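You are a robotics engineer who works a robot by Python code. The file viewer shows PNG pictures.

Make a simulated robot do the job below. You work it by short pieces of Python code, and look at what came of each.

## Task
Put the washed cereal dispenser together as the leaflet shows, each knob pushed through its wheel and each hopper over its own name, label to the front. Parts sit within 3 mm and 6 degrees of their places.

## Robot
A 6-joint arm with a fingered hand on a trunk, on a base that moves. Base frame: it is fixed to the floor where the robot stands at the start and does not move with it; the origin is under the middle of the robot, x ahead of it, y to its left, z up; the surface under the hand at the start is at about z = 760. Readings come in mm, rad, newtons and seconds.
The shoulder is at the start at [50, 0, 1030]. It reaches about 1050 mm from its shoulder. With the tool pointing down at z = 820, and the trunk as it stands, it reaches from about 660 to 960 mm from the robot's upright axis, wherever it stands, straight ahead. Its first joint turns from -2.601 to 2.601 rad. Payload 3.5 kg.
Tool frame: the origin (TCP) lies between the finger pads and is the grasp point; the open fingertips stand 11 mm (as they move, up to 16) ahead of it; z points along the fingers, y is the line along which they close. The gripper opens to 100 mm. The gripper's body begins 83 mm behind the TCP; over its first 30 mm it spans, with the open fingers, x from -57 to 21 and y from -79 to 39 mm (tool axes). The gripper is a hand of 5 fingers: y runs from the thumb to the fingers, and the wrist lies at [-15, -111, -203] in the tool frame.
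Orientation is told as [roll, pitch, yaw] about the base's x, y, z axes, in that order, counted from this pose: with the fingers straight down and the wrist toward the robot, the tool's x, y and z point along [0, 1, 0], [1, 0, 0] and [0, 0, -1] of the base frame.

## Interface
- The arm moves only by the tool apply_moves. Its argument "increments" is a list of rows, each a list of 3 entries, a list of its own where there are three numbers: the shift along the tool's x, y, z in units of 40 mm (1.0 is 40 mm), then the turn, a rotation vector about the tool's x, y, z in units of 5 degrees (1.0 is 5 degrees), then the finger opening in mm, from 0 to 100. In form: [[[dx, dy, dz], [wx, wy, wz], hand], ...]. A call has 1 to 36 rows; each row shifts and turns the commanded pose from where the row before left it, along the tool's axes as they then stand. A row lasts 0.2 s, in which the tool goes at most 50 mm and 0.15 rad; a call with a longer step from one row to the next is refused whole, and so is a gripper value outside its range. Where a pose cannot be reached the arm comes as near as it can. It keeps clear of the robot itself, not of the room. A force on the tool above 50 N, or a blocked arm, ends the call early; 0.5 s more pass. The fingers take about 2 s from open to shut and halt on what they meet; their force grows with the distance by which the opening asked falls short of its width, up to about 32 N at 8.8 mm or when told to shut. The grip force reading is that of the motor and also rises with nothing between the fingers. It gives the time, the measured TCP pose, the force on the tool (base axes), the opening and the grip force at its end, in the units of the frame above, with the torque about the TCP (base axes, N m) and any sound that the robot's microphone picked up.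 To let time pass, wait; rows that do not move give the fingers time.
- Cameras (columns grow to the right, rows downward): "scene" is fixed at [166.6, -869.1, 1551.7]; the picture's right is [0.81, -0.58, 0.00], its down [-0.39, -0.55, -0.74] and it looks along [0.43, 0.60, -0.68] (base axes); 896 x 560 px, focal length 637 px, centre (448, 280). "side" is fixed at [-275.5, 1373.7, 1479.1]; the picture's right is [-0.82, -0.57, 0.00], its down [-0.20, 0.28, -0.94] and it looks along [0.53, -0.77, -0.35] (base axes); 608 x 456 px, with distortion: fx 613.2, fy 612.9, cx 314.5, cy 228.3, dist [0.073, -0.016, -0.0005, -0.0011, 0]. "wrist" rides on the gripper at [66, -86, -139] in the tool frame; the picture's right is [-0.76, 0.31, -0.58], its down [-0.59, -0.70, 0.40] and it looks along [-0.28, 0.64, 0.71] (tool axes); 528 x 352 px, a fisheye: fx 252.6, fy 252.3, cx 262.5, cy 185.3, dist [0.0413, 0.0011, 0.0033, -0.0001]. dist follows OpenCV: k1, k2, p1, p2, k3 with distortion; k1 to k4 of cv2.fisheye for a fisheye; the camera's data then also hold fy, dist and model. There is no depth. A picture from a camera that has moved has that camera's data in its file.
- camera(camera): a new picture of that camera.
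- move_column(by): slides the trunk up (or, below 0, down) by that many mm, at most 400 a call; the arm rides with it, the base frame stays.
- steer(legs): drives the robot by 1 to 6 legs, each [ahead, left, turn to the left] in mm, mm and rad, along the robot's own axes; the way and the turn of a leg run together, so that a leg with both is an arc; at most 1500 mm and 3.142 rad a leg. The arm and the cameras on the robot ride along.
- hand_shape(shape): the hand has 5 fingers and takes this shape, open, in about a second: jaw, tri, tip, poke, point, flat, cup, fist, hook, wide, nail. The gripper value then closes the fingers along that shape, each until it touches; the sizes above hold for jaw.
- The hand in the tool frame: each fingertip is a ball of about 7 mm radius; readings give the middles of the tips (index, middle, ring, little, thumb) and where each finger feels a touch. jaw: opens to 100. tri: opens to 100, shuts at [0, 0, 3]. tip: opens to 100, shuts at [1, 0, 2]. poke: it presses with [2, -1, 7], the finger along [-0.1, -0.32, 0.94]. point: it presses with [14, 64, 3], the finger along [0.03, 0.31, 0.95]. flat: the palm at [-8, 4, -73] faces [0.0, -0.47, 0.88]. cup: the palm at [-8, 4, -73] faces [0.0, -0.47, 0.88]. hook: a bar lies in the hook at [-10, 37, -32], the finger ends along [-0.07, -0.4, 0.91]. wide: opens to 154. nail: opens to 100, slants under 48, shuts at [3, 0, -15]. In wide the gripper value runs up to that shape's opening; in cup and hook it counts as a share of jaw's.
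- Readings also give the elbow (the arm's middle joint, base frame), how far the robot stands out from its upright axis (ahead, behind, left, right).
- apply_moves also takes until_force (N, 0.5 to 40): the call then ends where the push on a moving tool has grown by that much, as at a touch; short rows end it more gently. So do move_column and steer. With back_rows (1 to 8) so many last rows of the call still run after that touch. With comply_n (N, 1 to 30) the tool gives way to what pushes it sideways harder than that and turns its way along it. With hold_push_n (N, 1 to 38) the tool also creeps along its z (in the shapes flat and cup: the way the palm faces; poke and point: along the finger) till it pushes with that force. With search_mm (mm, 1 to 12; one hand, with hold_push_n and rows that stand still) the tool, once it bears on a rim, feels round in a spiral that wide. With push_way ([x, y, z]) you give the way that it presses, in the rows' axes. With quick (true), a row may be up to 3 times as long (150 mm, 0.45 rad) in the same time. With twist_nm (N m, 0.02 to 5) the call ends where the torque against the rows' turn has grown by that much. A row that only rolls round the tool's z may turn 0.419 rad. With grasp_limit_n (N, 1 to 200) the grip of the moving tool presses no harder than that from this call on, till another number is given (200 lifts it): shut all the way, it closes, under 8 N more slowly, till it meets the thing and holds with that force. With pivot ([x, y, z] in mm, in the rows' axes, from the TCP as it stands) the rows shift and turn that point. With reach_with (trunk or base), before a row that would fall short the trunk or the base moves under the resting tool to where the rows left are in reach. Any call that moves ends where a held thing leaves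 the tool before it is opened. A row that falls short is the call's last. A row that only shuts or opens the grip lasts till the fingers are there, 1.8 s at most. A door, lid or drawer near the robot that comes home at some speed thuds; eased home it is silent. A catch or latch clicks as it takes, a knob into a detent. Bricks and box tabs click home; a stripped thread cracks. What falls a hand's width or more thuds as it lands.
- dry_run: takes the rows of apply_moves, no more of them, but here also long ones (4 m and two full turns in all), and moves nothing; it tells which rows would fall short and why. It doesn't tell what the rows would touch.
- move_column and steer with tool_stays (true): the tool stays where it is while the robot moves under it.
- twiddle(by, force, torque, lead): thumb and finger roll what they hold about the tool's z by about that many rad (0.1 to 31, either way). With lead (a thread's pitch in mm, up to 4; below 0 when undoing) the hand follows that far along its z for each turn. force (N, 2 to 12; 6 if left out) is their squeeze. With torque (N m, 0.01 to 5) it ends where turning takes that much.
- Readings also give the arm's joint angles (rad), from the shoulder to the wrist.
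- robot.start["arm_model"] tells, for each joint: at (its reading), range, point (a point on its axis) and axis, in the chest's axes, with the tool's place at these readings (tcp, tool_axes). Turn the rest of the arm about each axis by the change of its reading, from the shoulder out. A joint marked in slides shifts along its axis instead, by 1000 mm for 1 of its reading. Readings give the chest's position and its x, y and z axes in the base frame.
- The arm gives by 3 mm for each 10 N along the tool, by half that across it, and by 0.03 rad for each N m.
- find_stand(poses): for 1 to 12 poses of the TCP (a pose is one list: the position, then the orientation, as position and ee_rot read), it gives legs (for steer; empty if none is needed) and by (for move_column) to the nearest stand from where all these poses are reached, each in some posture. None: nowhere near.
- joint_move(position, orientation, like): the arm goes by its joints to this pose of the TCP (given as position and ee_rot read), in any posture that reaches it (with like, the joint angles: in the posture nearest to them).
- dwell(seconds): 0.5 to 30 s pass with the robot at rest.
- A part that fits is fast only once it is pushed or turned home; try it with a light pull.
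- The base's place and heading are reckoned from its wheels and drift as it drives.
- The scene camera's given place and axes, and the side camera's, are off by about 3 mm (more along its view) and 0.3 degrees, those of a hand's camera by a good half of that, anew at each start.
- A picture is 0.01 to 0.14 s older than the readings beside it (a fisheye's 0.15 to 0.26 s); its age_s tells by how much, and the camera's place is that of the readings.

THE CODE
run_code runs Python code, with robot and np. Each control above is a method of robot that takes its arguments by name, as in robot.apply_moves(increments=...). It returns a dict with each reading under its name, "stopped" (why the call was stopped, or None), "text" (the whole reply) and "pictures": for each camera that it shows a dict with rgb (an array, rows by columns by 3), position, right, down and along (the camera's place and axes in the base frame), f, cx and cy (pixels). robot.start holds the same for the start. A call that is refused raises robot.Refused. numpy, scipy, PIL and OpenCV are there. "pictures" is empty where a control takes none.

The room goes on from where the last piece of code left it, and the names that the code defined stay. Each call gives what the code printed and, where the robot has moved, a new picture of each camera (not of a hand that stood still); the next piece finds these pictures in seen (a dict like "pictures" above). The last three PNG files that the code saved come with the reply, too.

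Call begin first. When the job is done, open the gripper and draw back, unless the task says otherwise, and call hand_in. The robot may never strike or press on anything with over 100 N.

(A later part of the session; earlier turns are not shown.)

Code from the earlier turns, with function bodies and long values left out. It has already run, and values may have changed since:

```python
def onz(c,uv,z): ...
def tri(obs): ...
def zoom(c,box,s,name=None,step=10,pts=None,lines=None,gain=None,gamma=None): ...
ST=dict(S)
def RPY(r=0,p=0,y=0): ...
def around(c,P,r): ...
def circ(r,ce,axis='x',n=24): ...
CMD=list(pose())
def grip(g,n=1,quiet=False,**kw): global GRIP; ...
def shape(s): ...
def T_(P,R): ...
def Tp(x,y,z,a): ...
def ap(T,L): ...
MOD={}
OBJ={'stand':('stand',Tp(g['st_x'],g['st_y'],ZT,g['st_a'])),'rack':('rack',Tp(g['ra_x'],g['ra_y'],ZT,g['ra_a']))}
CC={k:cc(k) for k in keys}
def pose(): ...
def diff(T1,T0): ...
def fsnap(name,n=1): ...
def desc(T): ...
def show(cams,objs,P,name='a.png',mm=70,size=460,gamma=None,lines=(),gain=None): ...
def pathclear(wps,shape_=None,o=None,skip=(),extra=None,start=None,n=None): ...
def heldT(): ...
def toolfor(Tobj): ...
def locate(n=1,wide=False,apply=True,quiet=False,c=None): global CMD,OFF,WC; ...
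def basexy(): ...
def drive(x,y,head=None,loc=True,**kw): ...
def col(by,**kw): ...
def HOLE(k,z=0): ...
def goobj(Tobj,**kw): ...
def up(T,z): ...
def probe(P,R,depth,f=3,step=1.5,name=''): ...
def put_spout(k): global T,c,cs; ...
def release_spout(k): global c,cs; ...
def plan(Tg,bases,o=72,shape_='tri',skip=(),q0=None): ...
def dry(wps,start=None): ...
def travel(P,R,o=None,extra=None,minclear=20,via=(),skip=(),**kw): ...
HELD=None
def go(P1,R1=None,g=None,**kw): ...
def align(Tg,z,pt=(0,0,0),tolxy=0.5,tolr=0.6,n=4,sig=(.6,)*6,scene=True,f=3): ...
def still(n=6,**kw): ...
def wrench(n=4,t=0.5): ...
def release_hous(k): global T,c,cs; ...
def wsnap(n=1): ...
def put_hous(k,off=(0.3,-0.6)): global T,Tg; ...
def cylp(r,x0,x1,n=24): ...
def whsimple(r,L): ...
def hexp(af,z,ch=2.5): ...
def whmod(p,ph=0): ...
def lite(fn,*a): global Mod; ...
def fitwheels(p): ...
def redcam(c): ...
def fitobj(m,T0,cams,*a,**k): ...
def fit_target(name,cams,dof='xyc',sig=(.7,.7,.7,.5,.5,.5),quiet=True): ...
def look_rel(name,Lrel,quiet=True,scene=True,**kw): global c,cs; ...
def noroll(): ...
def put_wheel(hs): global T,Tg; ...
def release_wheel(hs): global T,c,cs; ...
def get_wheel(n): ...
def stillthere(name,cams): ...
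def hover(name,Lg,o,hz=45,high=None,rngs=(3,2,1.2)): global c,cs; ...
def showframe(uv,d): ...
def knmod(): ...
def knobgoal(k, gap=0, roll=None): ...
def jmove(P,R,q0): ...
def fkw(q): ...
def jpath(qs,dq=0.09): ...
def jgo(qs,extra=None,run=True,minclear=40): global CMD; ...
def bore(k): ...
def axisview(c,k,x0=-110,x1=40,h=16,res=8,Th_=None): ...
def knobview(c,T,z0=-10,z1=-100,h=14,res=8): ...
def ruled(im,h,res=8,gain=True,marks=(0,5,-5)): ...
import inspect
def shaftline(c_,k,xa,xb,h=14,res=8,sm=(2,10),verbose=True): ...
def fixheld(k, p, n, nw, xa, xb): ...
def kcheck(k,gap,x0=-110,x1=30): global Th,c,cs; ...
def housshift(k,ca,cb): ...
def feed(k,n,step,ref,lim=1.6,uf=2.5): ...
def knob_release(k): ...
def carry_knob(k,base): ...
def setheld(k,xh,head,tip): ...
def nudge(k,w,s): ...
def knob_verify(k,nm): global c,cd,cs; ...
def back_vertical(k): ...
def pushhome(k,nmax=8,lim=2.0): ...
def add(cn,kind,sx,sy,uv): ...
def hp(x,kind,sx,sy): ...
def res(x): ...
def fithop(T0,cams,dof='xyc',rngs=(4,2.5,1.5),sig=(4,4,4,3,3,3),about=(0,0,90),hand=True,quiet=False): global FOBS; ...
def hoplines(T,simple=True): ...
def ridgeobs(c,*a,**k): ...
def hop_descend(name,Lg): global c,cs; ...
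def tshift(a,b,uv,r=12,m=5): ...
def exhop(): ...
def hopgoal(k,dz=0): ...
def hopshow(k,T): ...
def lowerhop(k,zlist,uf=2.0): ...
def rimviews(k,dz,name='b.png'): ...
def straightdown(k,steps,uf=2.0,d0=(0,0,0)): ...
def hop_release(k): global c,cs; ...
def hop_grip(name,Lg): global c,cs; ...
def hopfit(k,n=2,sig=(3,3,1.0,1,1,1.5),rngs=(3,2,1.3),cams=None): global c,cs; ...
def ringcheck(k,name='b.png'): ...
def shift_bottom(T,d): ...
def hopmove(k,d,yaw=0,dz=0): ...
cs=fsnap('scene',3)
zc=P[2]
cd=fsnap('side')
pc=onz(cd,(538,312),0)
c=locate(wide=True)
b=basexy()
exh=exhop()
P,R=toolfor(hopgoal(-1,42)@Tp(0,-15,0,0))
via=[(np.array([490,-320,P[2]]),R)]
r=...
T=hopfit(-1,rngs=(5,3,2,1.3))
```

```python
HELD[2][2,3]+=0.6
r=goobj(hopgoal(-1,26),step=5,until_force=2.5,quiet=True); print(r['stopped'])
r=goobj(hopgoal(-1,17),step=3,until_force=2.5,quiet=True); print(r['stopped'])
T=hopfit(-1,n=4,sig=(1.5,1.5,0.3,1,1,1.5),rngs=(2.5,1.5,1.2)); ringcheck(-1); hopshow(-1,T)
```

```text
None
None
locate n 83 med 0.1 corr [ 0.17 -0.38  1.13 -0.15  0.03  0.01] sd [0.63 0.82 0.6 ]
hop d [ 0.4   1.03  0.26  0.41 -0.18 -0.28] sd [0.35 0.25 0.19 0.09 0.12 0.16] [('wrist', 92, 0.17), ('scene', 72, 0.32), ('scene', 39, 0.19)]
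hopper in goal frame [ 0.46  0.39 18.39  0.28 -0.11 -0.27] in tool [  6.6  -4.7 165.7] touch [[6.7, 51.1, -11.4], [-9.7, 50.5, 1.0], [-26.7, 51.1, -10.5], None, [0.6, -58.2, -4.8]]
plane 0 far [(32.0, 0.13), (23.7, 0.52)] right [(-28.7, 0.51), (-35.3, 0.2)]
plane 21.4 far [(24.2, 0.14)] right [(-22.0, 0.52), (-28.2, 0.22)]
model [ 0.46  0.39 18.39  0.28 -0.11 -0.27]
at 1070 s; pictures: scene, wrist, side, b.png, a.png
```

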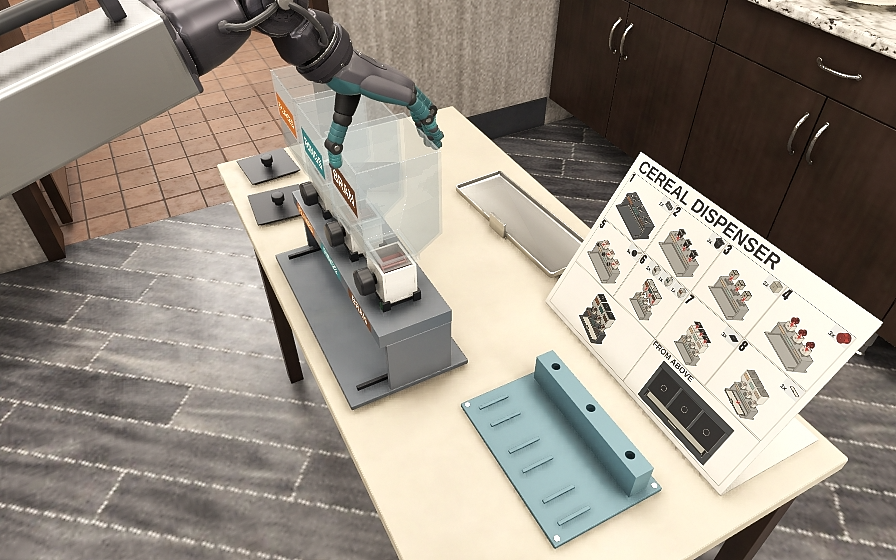

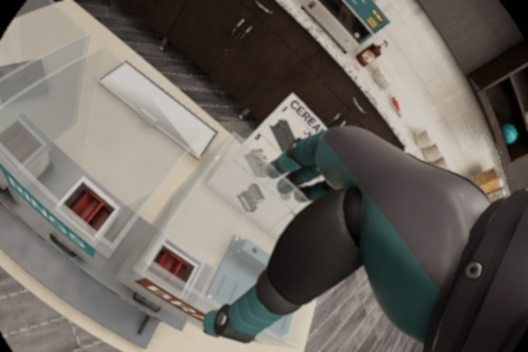

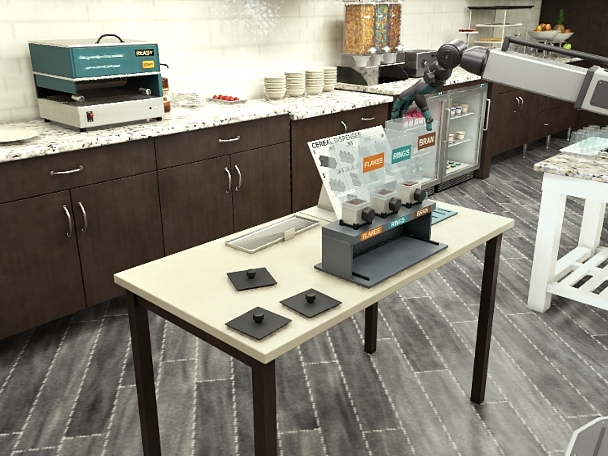

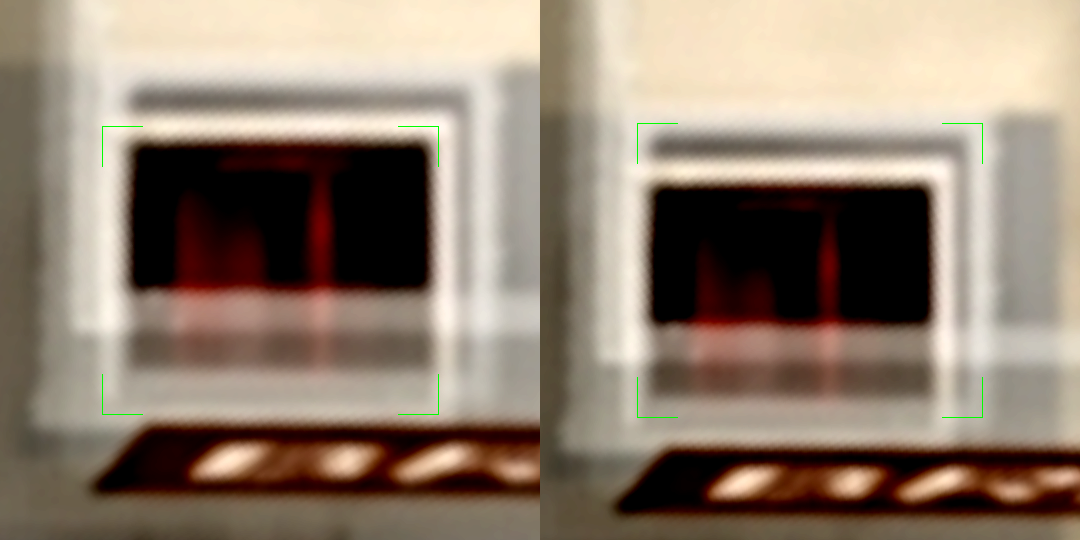

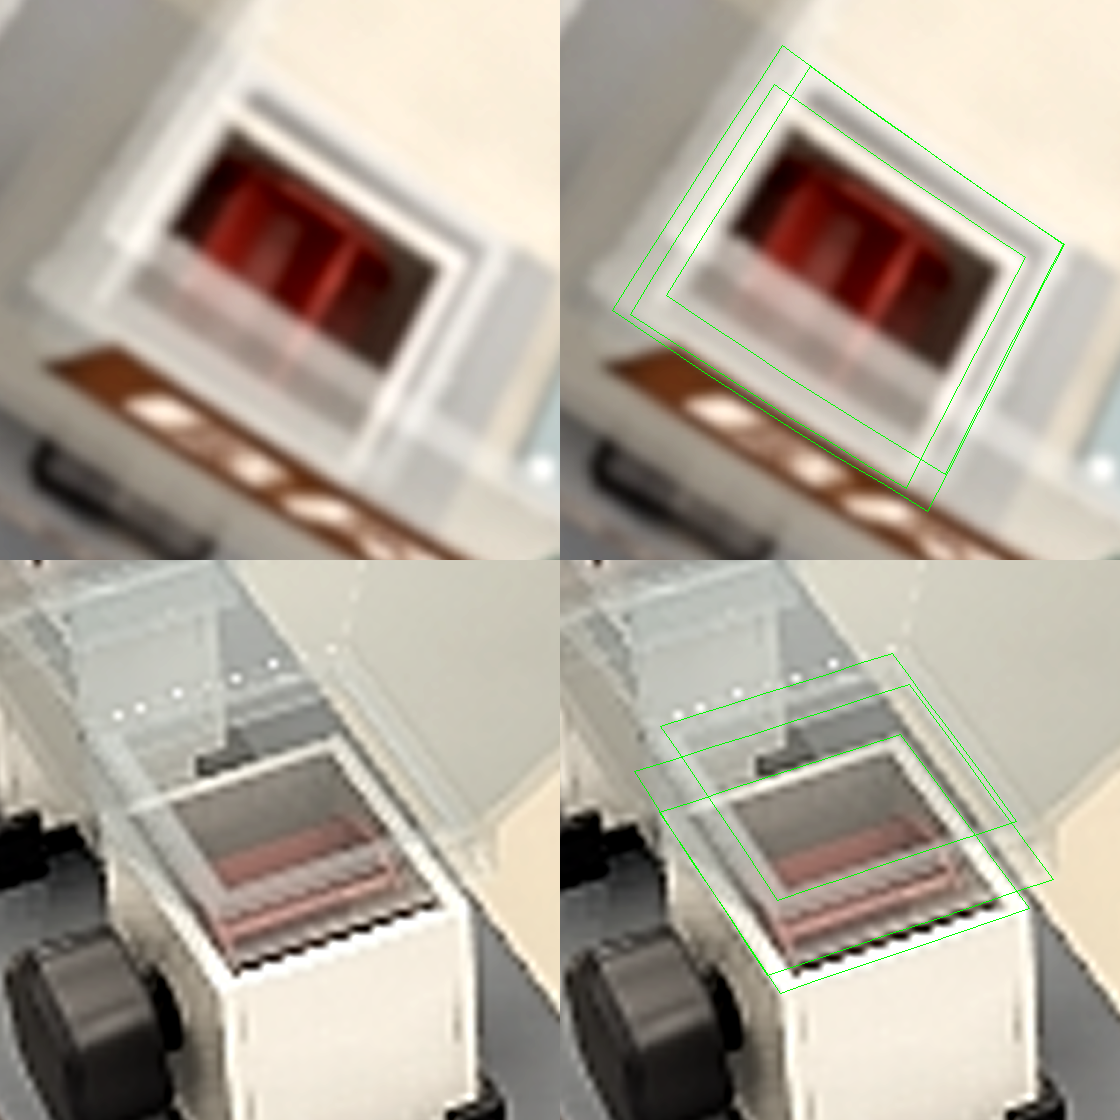

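```python
hopmove(-1,(-0.3,-1.0),0.2,-3.0)
c=locate(4); ringcheck(-1)
```

```text
locate n 80 med 0.13 corr [ 0.25  0.1   0.47  0.01  0.03 -0.15] sd [0.65 0.82 0.6 ]
plane 0 far [(31.2, 0.17), (24.0, 0.48)] right [(-28.8, 0.5), (-35.3, 0.2)]
plane 18.9 far [(24.2, 0.18)] right [(-22.8, 0.51), (-29.0, 0.21)]
model [ 0.3  -0.44 15.86  0.29 -0.07 -0.22]
at 1071 s; pictures: scene, wrist, side, b.png
```

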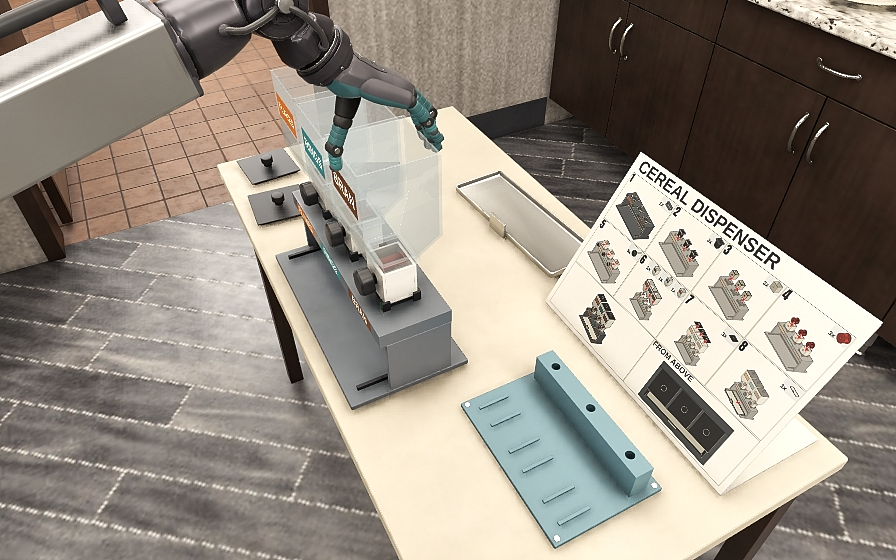

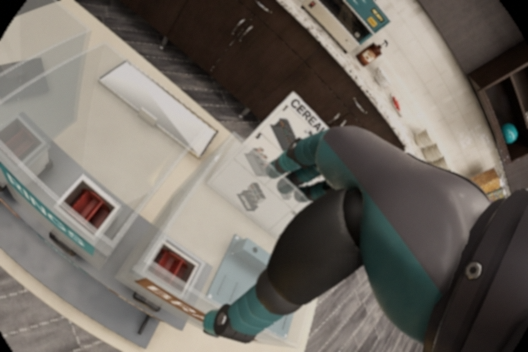

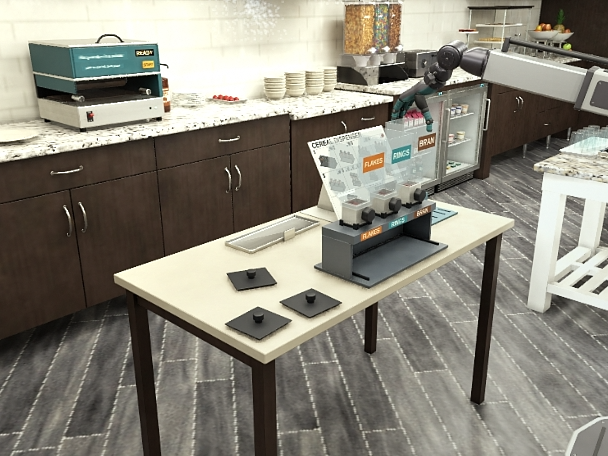

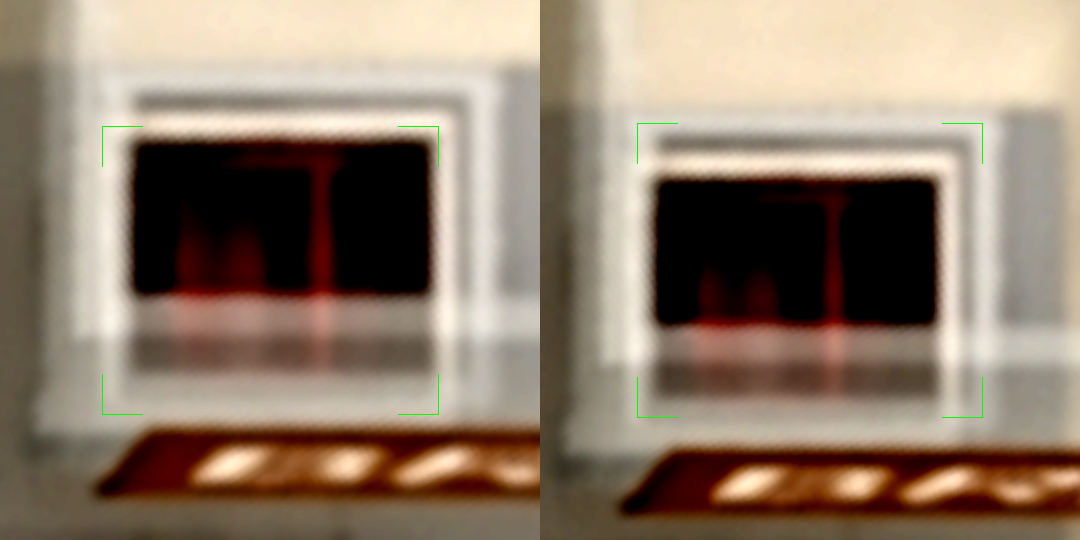

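```python
ok=straightdown(-1,[3,2.5,2.5,2.5,2,1.5,1,1,1,1],d0=(0,-0.2,0))
c=locate(2,apply=False); cs=fsnap('scene',3); hopshow(-1,heldT()); print(ST['touch'])
```

```text
at [ 0.3 -0.6 12.9  0.3 -0.1 -0.2] F [-0.4 -0.2 -2.3] T [-0.   -0.01  0.02] False
at [ 0.3 -0.6 10.4  0.3 -0.1 -0.2] F [-0.9  0.2 -2.4] T [0.   0.01 0.  ] False
at [ 0.3 -0.6  7.9  0.3 -0.1 -0.2] F [-0.6  0.2 -2.6] T [0.03 0.04 0.01] False
at [ 0.3 -0.6  5.4  0.3 -0.1 -0.2] F [-0.9  0.2 -3. ] T [0.02 0.06 0.01] False
at [ 0.3 -0.6  3.4  0.3 -0.1 -0.2] F [-0.2 -0.4 -2.6] T [0.   0.06 0.01] False
at [ 0.3 -0.6  1.9  0.3 -0.1 -0.2] F [-0.4  0.  -2.6] T [0.01 0.07 0.01] False
at [ 0.3 -0.6  0.9  0.3 -0.1 -0.2] F [-0.7  0.1 -1.3] T [0.01 0.12 0.04] False
stop stopped in row 1: the force on the tool changed by as much as was asked; the commanded pose now lies on the row's line, as far along as the tool got | p [506.7, -263.3, 1125.1] rpy [-2.4 -0.6 -6.7] | F [0.0, -0.6, -3.1] T [0.03, 0.03, 0.01] | open 106.8 gf 14.6 | q [-0.052, 1.742, 0.0, 0.218, -0.168, -1.105, 0.206] | t 1091.5
    touch: [[6.1, 52.2, -10.6], [-9.9, 50.8, 0.1], [-26.8, 51.5, -8.9], -, [1.5, -58.0, -4.0]]
    err [ 0.05 -0.51  2.   -0.06  0.15 -0.03]
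at [ 0.  -1.4  1.9  0.2  0.1 -0.2] F [-0.5  0.1 -2. ] T [0.01 0.07 0.03] True
locate n 80 med 0.11 corr [ 0.53  0.79 -0.45  0.03  0.   -0.01] sd [0.62 0.82 0.59]
[[7.1, 52.0, -10.8], [-10.0, 51.8, -0.4], [-26.3, 51.1, -8.6], None, [1.4, -58.2, -3.3]]
at 1094 s; pictures: scene, wrist, side, a.png
```

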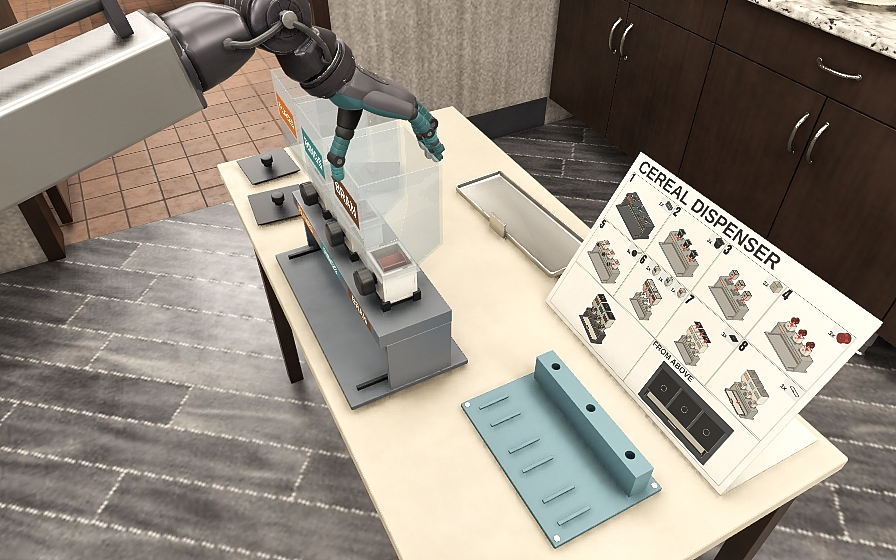

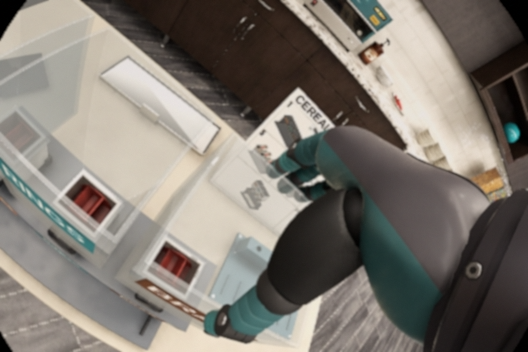

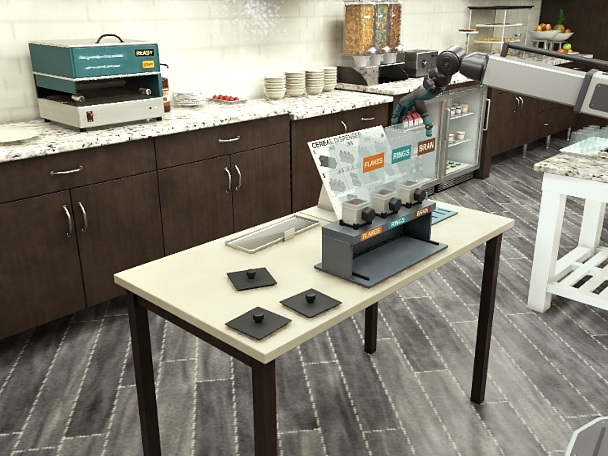

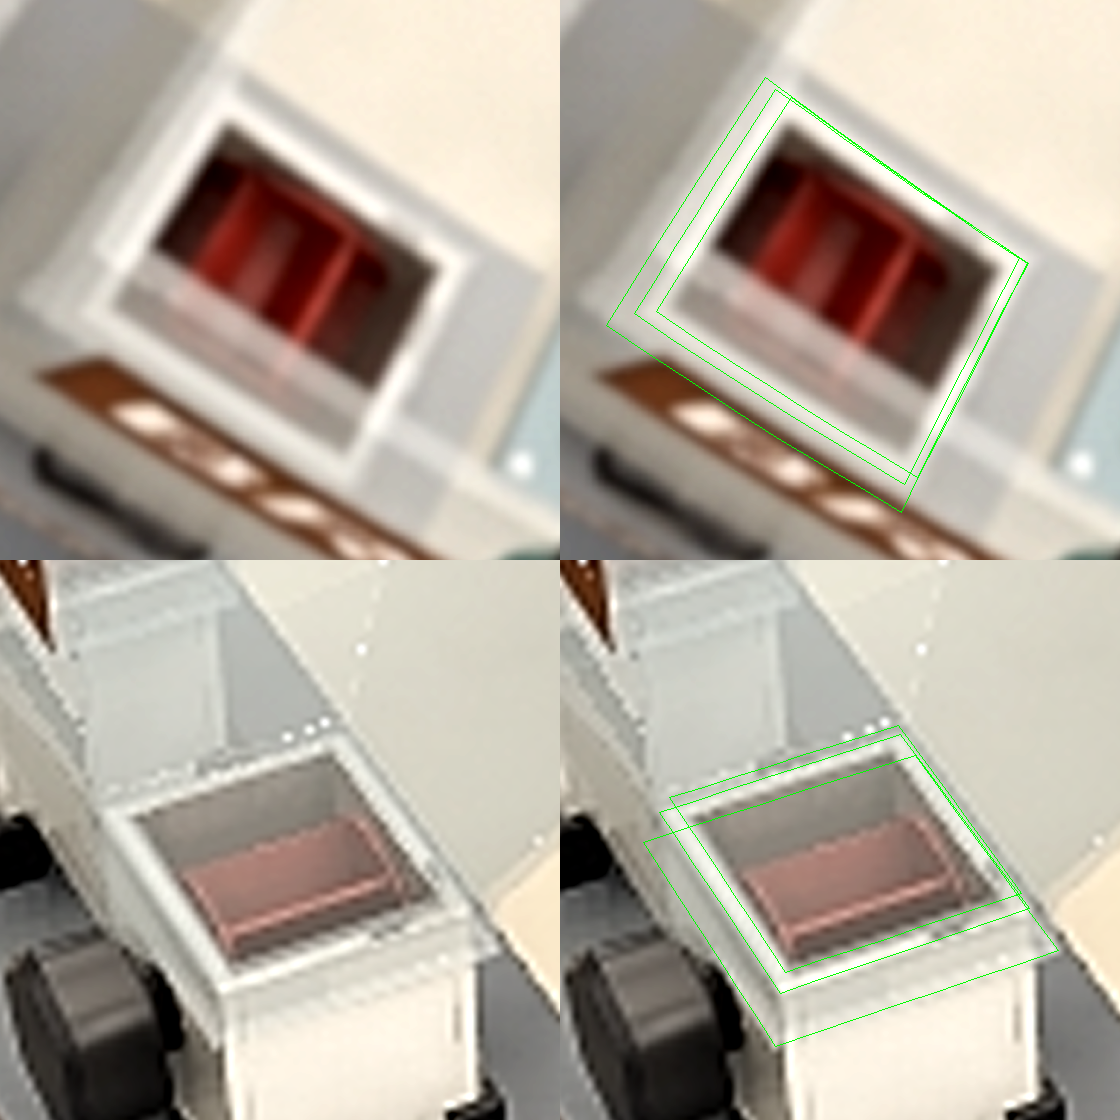

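```python
Rs=OBJ['hs1'][1][:3,:3]
go(CMD[0]+Rs@[-0.8,0,0],step=1,quiet=True); print(wrench())
for i in range(6):
    go(CMD[0]+[0,0,-0.7],step=1,quiet=True); F=wrench(); print(round((np.linalg.inv(hopgoal(-1))@heldT())[2,3],1),F)
    if F[0][2]>0.8: break
assert F[0][2]>0.3
T=hop_release(-1)
```

```text
(array([ 0.6,  0.3, -0. ]), array([-0.01,  0.03,  0.03]))
1.2 (array([-0.05, -0.07, -0.75]), array([0.  , 0.07, 0.04]))
0.5 (array([0.75, 0.57, 2.55]), array([-0.02,  0.04,  0.02]))
stop None | p [505.8, -262.7, 1125.0] rpy [-2.5 -0.7 -6.7] | F [0.6, -0.1, 0.0] T [0.0, 0.03, 0.01] | open 129.2 gf 0.2 | q [-0.052, 1.74, 0.0, 0.216, -0.169, -1.101, 0.206] | t 1103.7
   tips [[7.2, 71.4, -9.3], [-10.9, 72.1, -5.7], [-27.6, 72.0, -9.0], [-44.7, 67.2, -30.9], [0.2, -74.2, -3.7]]
None
locate n 93 med 0.1 corr [ 0.5   0.22 -0.47  0.05 -0.14 -0.01] sd [0.7  0.85 0.61]
hop d [-0.67 -0.9   1.23  0.19  0.19 -0.28] sd [0.21 0.24 0.24 0.09 0.08 0.15] [('wrist', 135, 0.25), ('scene', 96, 0.3), ('scene', 52, 0.2)]
in goal frame [-0.59 -0.95  1.23  0.16  0.22 -0.28]
at 1107 s; pictures: scene, wrist, side, a.png
```

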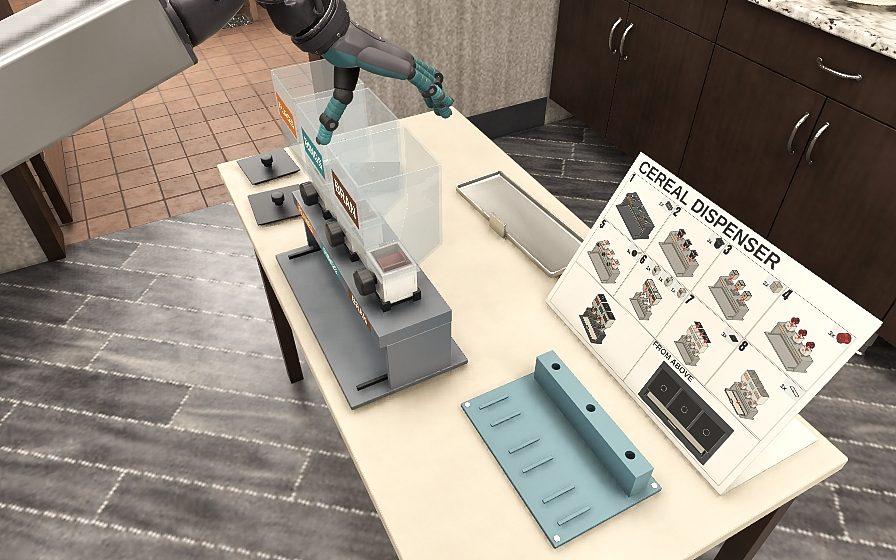

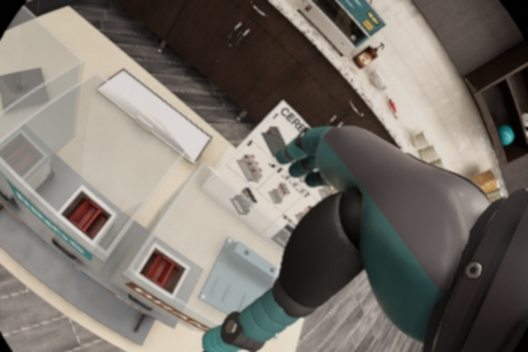

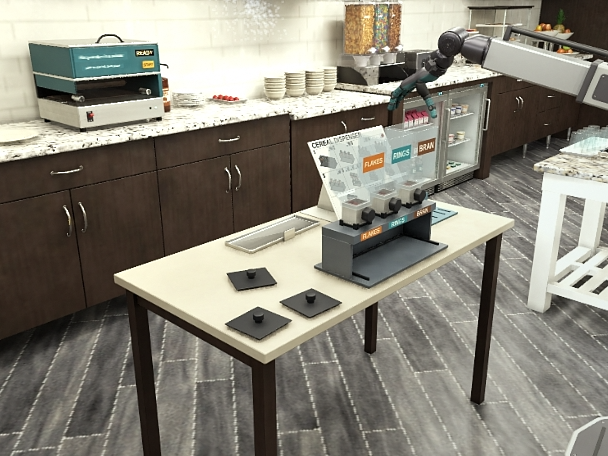

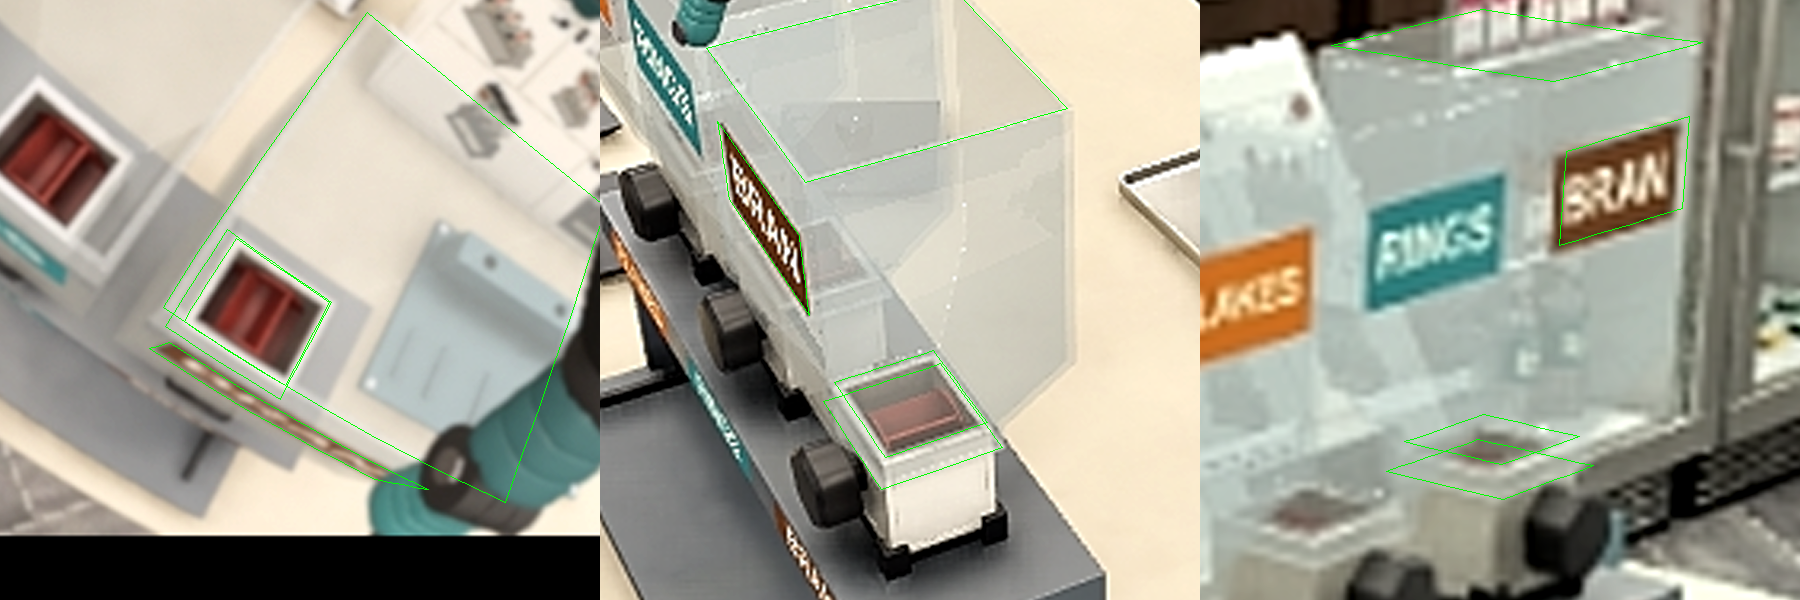

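```python
OBJ['hopb']=('hop',hopgoal(-1)@Tp(-0.3,-0.8,0,0))
go(CMD[0]+[-30,0,70],RPY(0,0,-8),step=20,quiet=True)
shape('tri'); grip(50,n=2,quiet=True)
CC['top1']=locate(3)
drive(-345,-60); CC['top2']=locate(3)
drive(-250,230); CC['top3']=locate(3)
cs=fsnap('scene',8); cd=fsnap('side',8); CC['sc_h']=cs; CC['sd_h']=cd
HOPK={1:'hopf',0:'hopr',-1:'hopb'}
for k,nm in HOPK.items():
    T=fithop(OBJ[nm][1],[cs,CC['top1'],CC['top2']],'xyzabc',about=(0,0,180),hand=False); print(nm,desc(np.linalg.inv(HOLE(k,56))@T@Tp(0,0,180,0)))
    T=fithop(OBJ[nm][1],[cs],'xyc',about=(0,0,180),hand=False); print(nm,desc(np.linalg.inv(HOLE(k,56))@T@Tp(0,0,180,0)))
zoom(cs,(260,45,460,320),4,'a.png',step=0,gain=True)
zoom(cd,(310,105,450,290),6,'b.png',step=0,gain=True)
print([np.round(p,1).tolist() for p in MOD['lid'].pts][:1], MOD['lid'].sg.shape, [np.round(l,1).tolist() for l in MOD['lid'].lines][:2])
```

```text
tri 100.1 [[7.7, 55.1, 0.2], [-9.1, 57.7, 4.0], [-24.0, -14.8, -36.4], [-34.9, -13.5, -40.6], [0.9, -57.1, 3.3]]
locate n 153 med 0.12 corr [-1.15  0.7  -0.83 -0.16  0.31  0.14] sd [0.7  0.87 0.57]
stop None | p [470.1, -16.4, 1241.6] rpy [-0.5  0.2 -8. ] | F [0.0, 0.3, -0.6] T [-0.08, 0.03, 0.01] | open 51.1 gf 0.0 | q [-0.045, 1.916, 0.0, 0.22, -0.129, -1.288, 0.199] | t 1113.2
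   base [-346.85  -57.97    1.09]
locate n 271 med 0.14 corr [ 0.58 -3.75  1.51  0.3   0.04 -0.04] sd [0.79 0.94 0.57]
   OFF [ 2.6   2.01  0.    0.    0.   -0.12] base [-345.84  -61.95    1.05]
locate n 272 med 0.12 corr [ 0.05  0.18 -0.21  0.01  0.01  0.01] sd [0.65 0.73 0.57]
stop None | p [564.4, 281.0, 1243.0] rpy [-0.3  0.2 -7.5] | F [0.6, -0.2, 0.0] T [-0.03, -0.02, 0.0] | open 51.1 gf 0.0 | q [-0.045, 1.916, 0.0, 0.22, -0.131, -1.288, 0.201] | t 1116.4
   base [-250.44  232.74    1.53]
locate n 327 med 0.16 corr [-0.49  4.68 -0.49  0.01  0.06 -0.2 ] sd [0.95 1.23 0.55]
   OFF [ 1.31  6.5   0.    0.    0.   -0.36] base [-250.93  239.3     1.3 ]
locate n 328 med 0.12 corr [-0.23 -0.58  0.03 -0.05  0.02 -0.01] sd [0.74 0.86 0.55]
hop d [-0.34 -0.16  0.84 -0.24  0.1  -0.02] sd [0.15 0.16 0.19 0.1  0.09 0.2 ] [('scene', 87, 0.04), ('wrist', 57, 0.2), ('wrist', 110, 0.17), ('wrist', 37, 0.2)]
hopf [ -0.06  -0.24 180.84  -0.25   0.07   0.09]
hop d [ 0.41  1.43  0.    0.    0.   -0.26] sd [0.3  0.42 0.54] [('scene', 83, 0.09)]
hopf [  0.47   1.44 180.     0.     0.    -0.16]
hop d [ 0.25 -0.96  0.75  0.02  0.1   0.31] sd [0.13 0.2  0.22 0.12 0.1  0.16] [('scene', 106, 0.21), ('scene', 51, 0.16), ('wrist', 144, 0.26), ('wrist', 27, 0.39), ('wrist', 13, 0.61)]
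hopr [  0.86  -1.2  180.75   0.     0.1   -0.1 ]
hop d [0.78 0.49 0.   0.   0.   0.22] sd [0.17 0.33 0.24] [('scene', 103, 0.21), ('scene', 51, 0.2)]
hopr [  1.19   0.3  180.     0.     0.    -0.19]
hop d [ 0.89  0.07  0.62 -0.22  0.31 -0.55] sd [0.13 0.22 0.21 0.13 0.11 0.16] [('scene', 108, 0.25), ('scene', 52, 0.27), ('wrist', 111, 0.38), ('wrist', 36, 0.25), ('wrist', 42, 0.23)]
hopb [  1.23  -0.47 180.62  -0.26   0.28  -0.53]
hop d [ 1.11  1.42  0.    0.    0.   -0.39] sd [0.17 0.29 0.23] [('scene', 86, 0.08), ('scene', 52, 0.28)]
hopb [  1.26   0.9  180.     0.     0.    -0.37]
[[[-56.9, -56.9, 8.3], [56.9, -56.9, 8.3], [56.9, 56.9, 8.3], [-56.9, 56.9, 8.3], [-56.9, -56.9, 5.3], [56.9, -56.9, 5.3], [56.9, 56.9, 5.3], [-56.9, 56.9, 5.3]]] (8, 2, 3) [[[-56.9, -56.9, 8.3], [56.9, -56.9, 8.3], [56.9, 56.9, 8.3], [-56.9, 56.9, 8.3], [-56.9, -56.9, 8.3]], [[-56.9, -56.9, 5.3], [56.9, -56.9, 5.3], [56.9, 56.9, 5.3], [-56.9, 56.9, 5.3], [-56.9, -56.9, 5.3]]]
at 1117 s; pictures: scene, wrist, side, a.png, b.png
```

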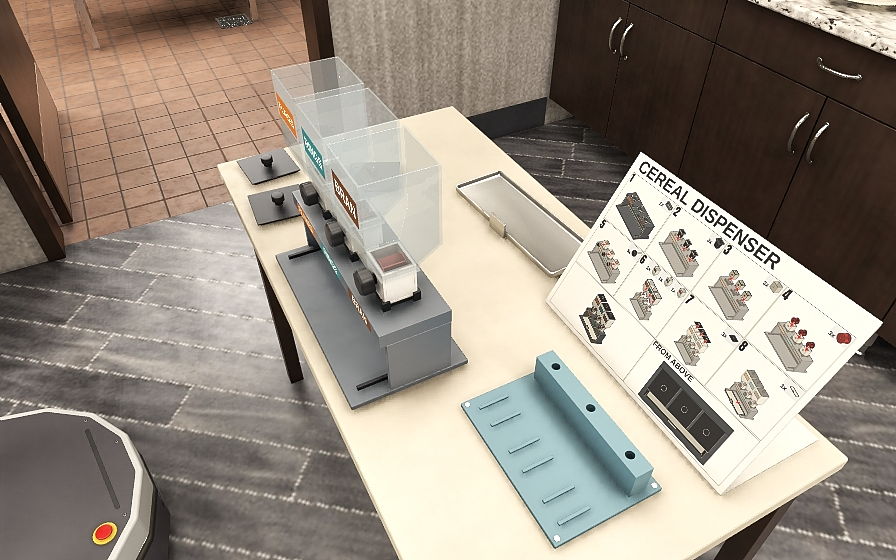

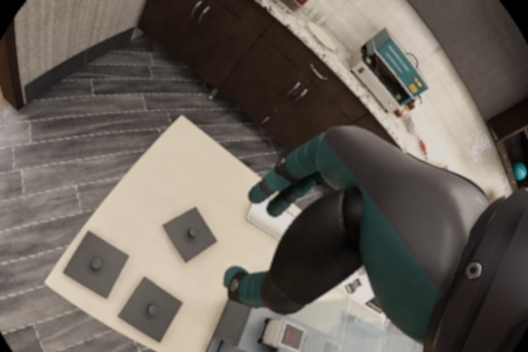

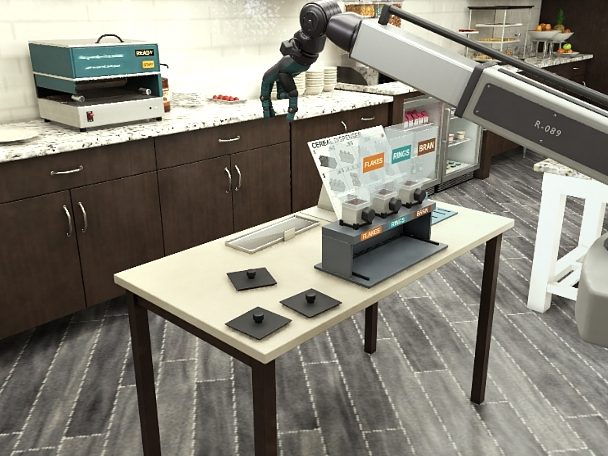

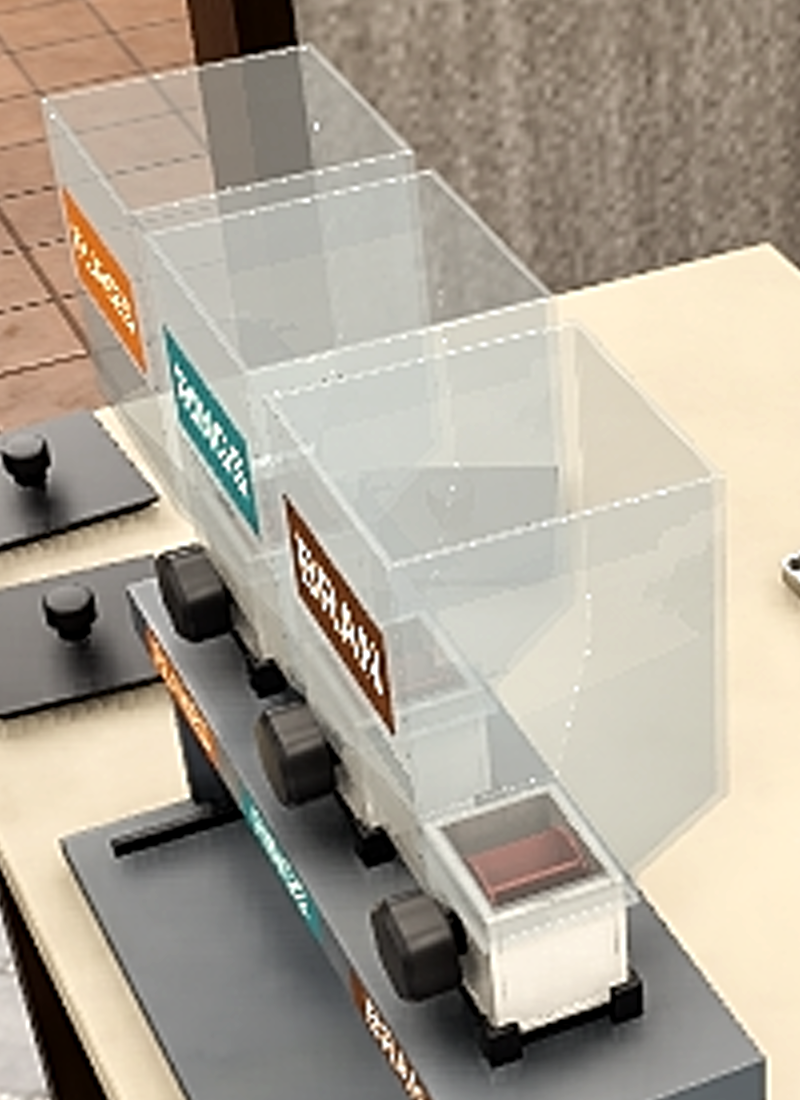

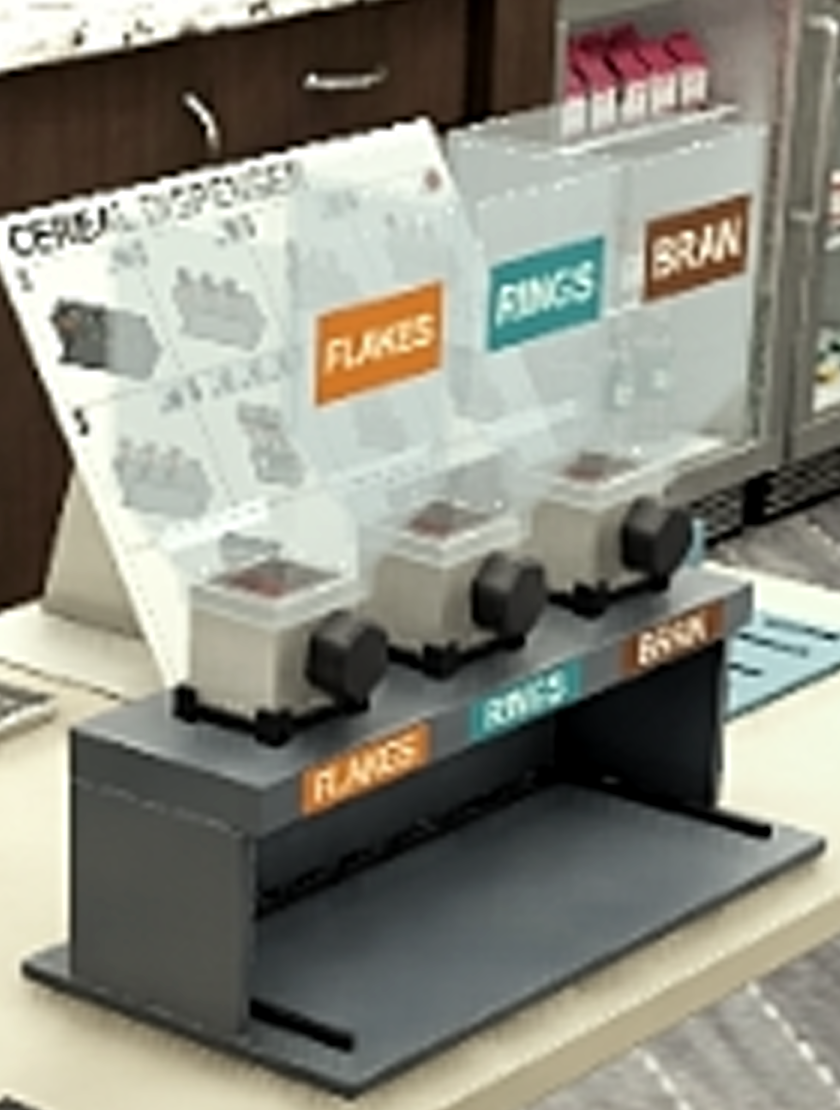

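```python
HOPT={1:(0.0,0.0,0.0),0:(0.9,-0.9,-0.1),-1:(1.2,-0.3,-0.45)}
for k,nm in HOPK.items(): OBJ[nm]=('hop',HOLE(k,56.5)@Tp(HOPT[k][0],HOPT[k][1],0,HOPT[k][2]))
drive(-150,180)
LL=T_([2,0,26],RPY())
for nm in('li1','li2','li3'):
    print(nm,desc(OBJ[nm][1])); plan(OBJ[nm][1]@LL,[basexy()[:2]],o=50,skip=[nm])
for k in HOPK: plan(OBJ[HOPK[k]][1]@Tp(0,0,175+35,0)@LL,[basexy()[:2]],o=24)
Tg=OBJ['li2'][1]@LL
travel(Tg[:3,3]+[0,0,55],Tg[:3,:3],o=48,via=[(np.array([560,260,1100.]),Tg[:3,:3])],minclear=25)
c=locate(3); cs=fsnap('scene',4); cd=fsnap('side',4); CC['lid_a']=c
show([c,cs,cd],[],ap(OBJ['li2'][1],[0,0,15]),'a.png',mm=70,size=600,gamma=0.6)
```

```text
stop None | p [668.0, 221.7, 1243.1] rpy [-0.3  0.2 -7.6] | F [0.6, -0.1, 0.8] T [0.03, -0.02, -0.03] | open 51.1 gf 0.0 | q [-0.047, 1.916, 0.0, 0.22, -0.133, -1.288, 0.201] | t 1119.0
   base [-147.47  178.05    1.18]
locate n 302 med 0.1 corr [-0.12  1.12 -0.45  0.04  0.04  0.04] sd [1.07 1.2  0.56]
   OFF [ 2.89  7.34  0.    0.    0.   -0.32] base [-146.03  180.39    1.22]
li1 [561.75 388.85 760.45   0.     0.    -4.01]
[-146.03  180.39] [-0.35  1.21  0.    0.14 -0.42 -0.65  0.69] True [(15.0, 'table', [8, 32, 4]), (83.8, 'li2', [-41, 22, -49])]
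li2 [518.77 234.14 760.45   0.     0.   -11.73]
[-146.03  180.39] [-0.12  1.16  0.    0.07 -0.36 -0.57  0.57] True [(15.0, 'table', [8, 32, 4]), (90.1, 'li1', [0, -32, 3])]
li3 [735.95 209.41 760.45   0.     0.   -33.95]
[-146.03  180.39] [-0.11  1.28  0.    0.29 -0.55 -0.84  0.98] True [(15.0, 'table', [8, 32, 4]), (87.5, 'hopf', [-146, -267, -264])]
[-146.03  180.39] [ 0.35  1.9   0.    0.11  0.13 -1.26 -0.21] True [(45.0, 'hopf', [9, 20, 4]), (74.1, 'hopr', [-8, 20, 4])]
[-146.03  180.39] [ 0.56  1.88  0.    0.15  0.26 -1.28 -0.42] True [(45.0, 'hopr', [8, 20, 4]), (73.0, 'hopb', [-8, 20, 4])]
[-146.03  180.39] [ 0.73  1.85  0.    0.21  0.35 -1.3  -0.58] True [(45.0, 'hopb', [8, 20, 4]), (73.0, 'hopr', [8, 20, 4])]
locate n 214 med 0.1 corr [ 1.19 -0.14 -2.4  -0.08 -0.02  0.15] sd [0.22 0.22 0.34]
at 1124 s; pictures: scene, wrist, side, a.png
```

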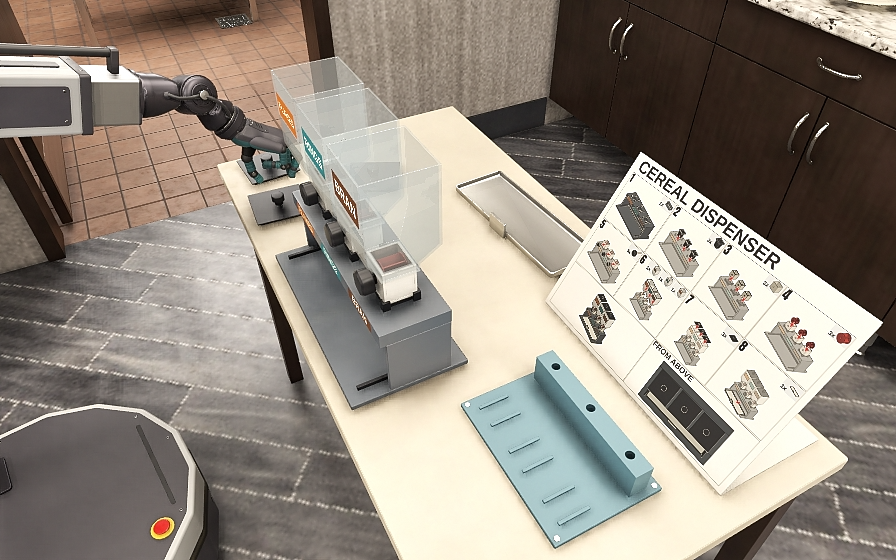

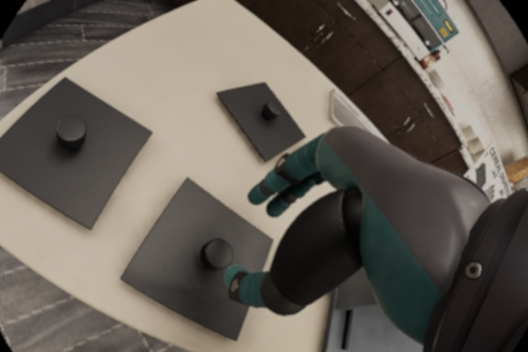

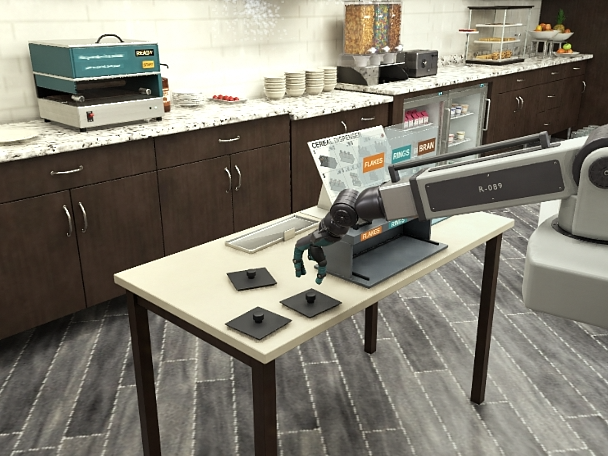

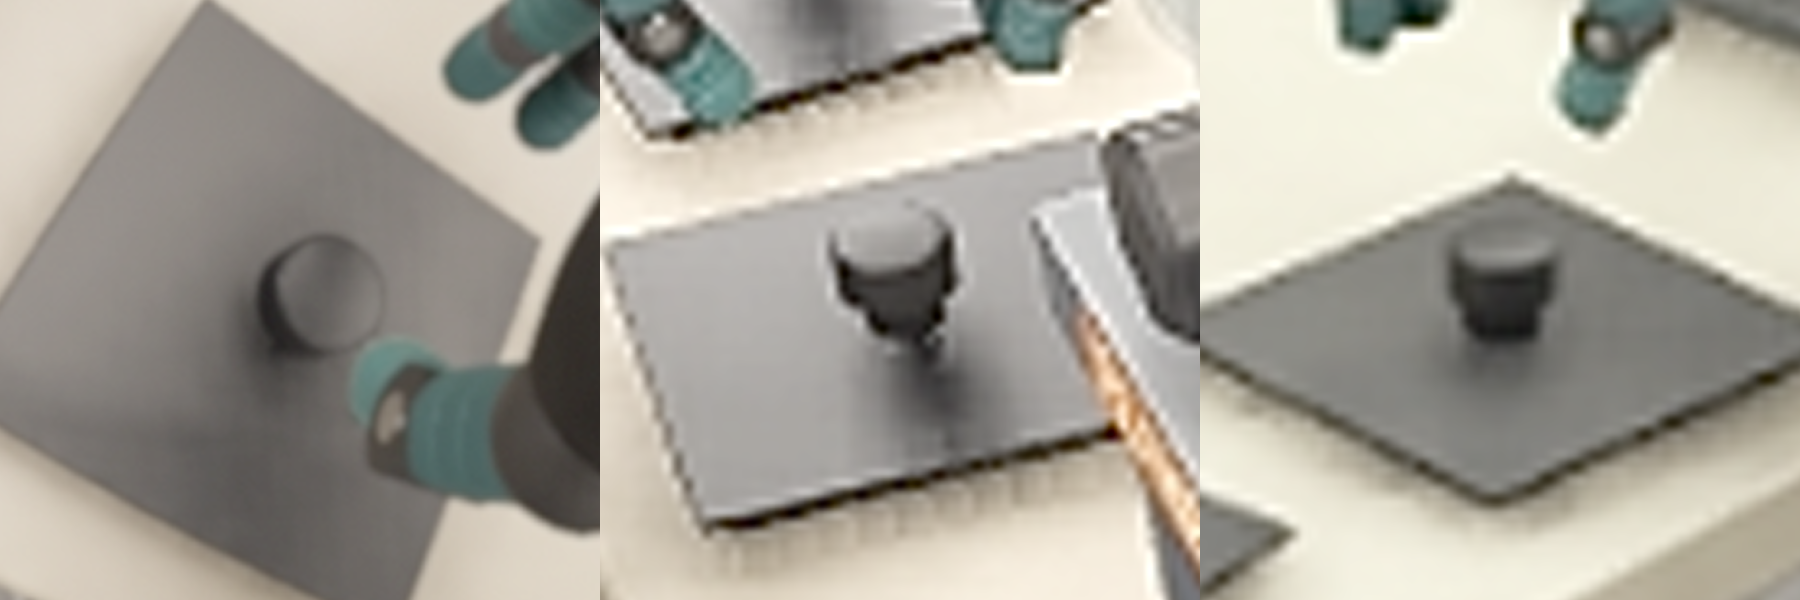

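```python
Tl=OBJ['li2'][1]; P=ap(Tl,[0,0,15])
def unz(c_,xy,P=P,mm=70,size=600):
    r=int(mm*c_['f']/np.linalg.norm(P-c_['position'])); b=[int(v) for v in around(c_,P,r)]; s=size/(2*r); return (b[0]+xy[0]/s,b[1]+xy[1]/s)
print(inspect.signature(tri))
uvw=unz(c,(328,292)); uvs=unz(cs,(290,236)); uvd=unz(cd,(304,241))
X=tri([(c,uvw),(cs,uvs)]); print(X)
X0=X[0] if isinstance(X,tuple) else X
print(ap(np.linalg.inv(Tl),X0))
zt=ap(np.linalg.inv(Tl),X0)[2]
L=[ap(Tl,circ(14,[0,0,zt],'z') if False else np.c_[14*np.cos(np.linspace(0,6.29,25)),14*np.sin(np.linspace(0,6.29,25)),np.full(25,z)]) for z in(zt-1,zt-13)]+[ap(Tl,np.c_[9*np.cos(np.linspace(0,6.29,25)),9*np.sin(np.linspace(0,6.29,25)),np.full(25,8.3)])]
show([c,cs,cd],[OBJ['li2']],P,'a.png',mm=70,size=600,gamma=0.6,lines=L)
print(desc(T_(*pose())),desc(T_(*CMD)))
```

```text
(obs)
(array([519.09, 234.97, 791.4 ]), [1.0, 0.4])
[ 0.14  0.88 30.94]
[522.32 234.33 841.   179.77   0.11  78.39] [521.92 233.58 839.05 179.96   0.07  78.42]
at 1124 s; pictures: a.png
```

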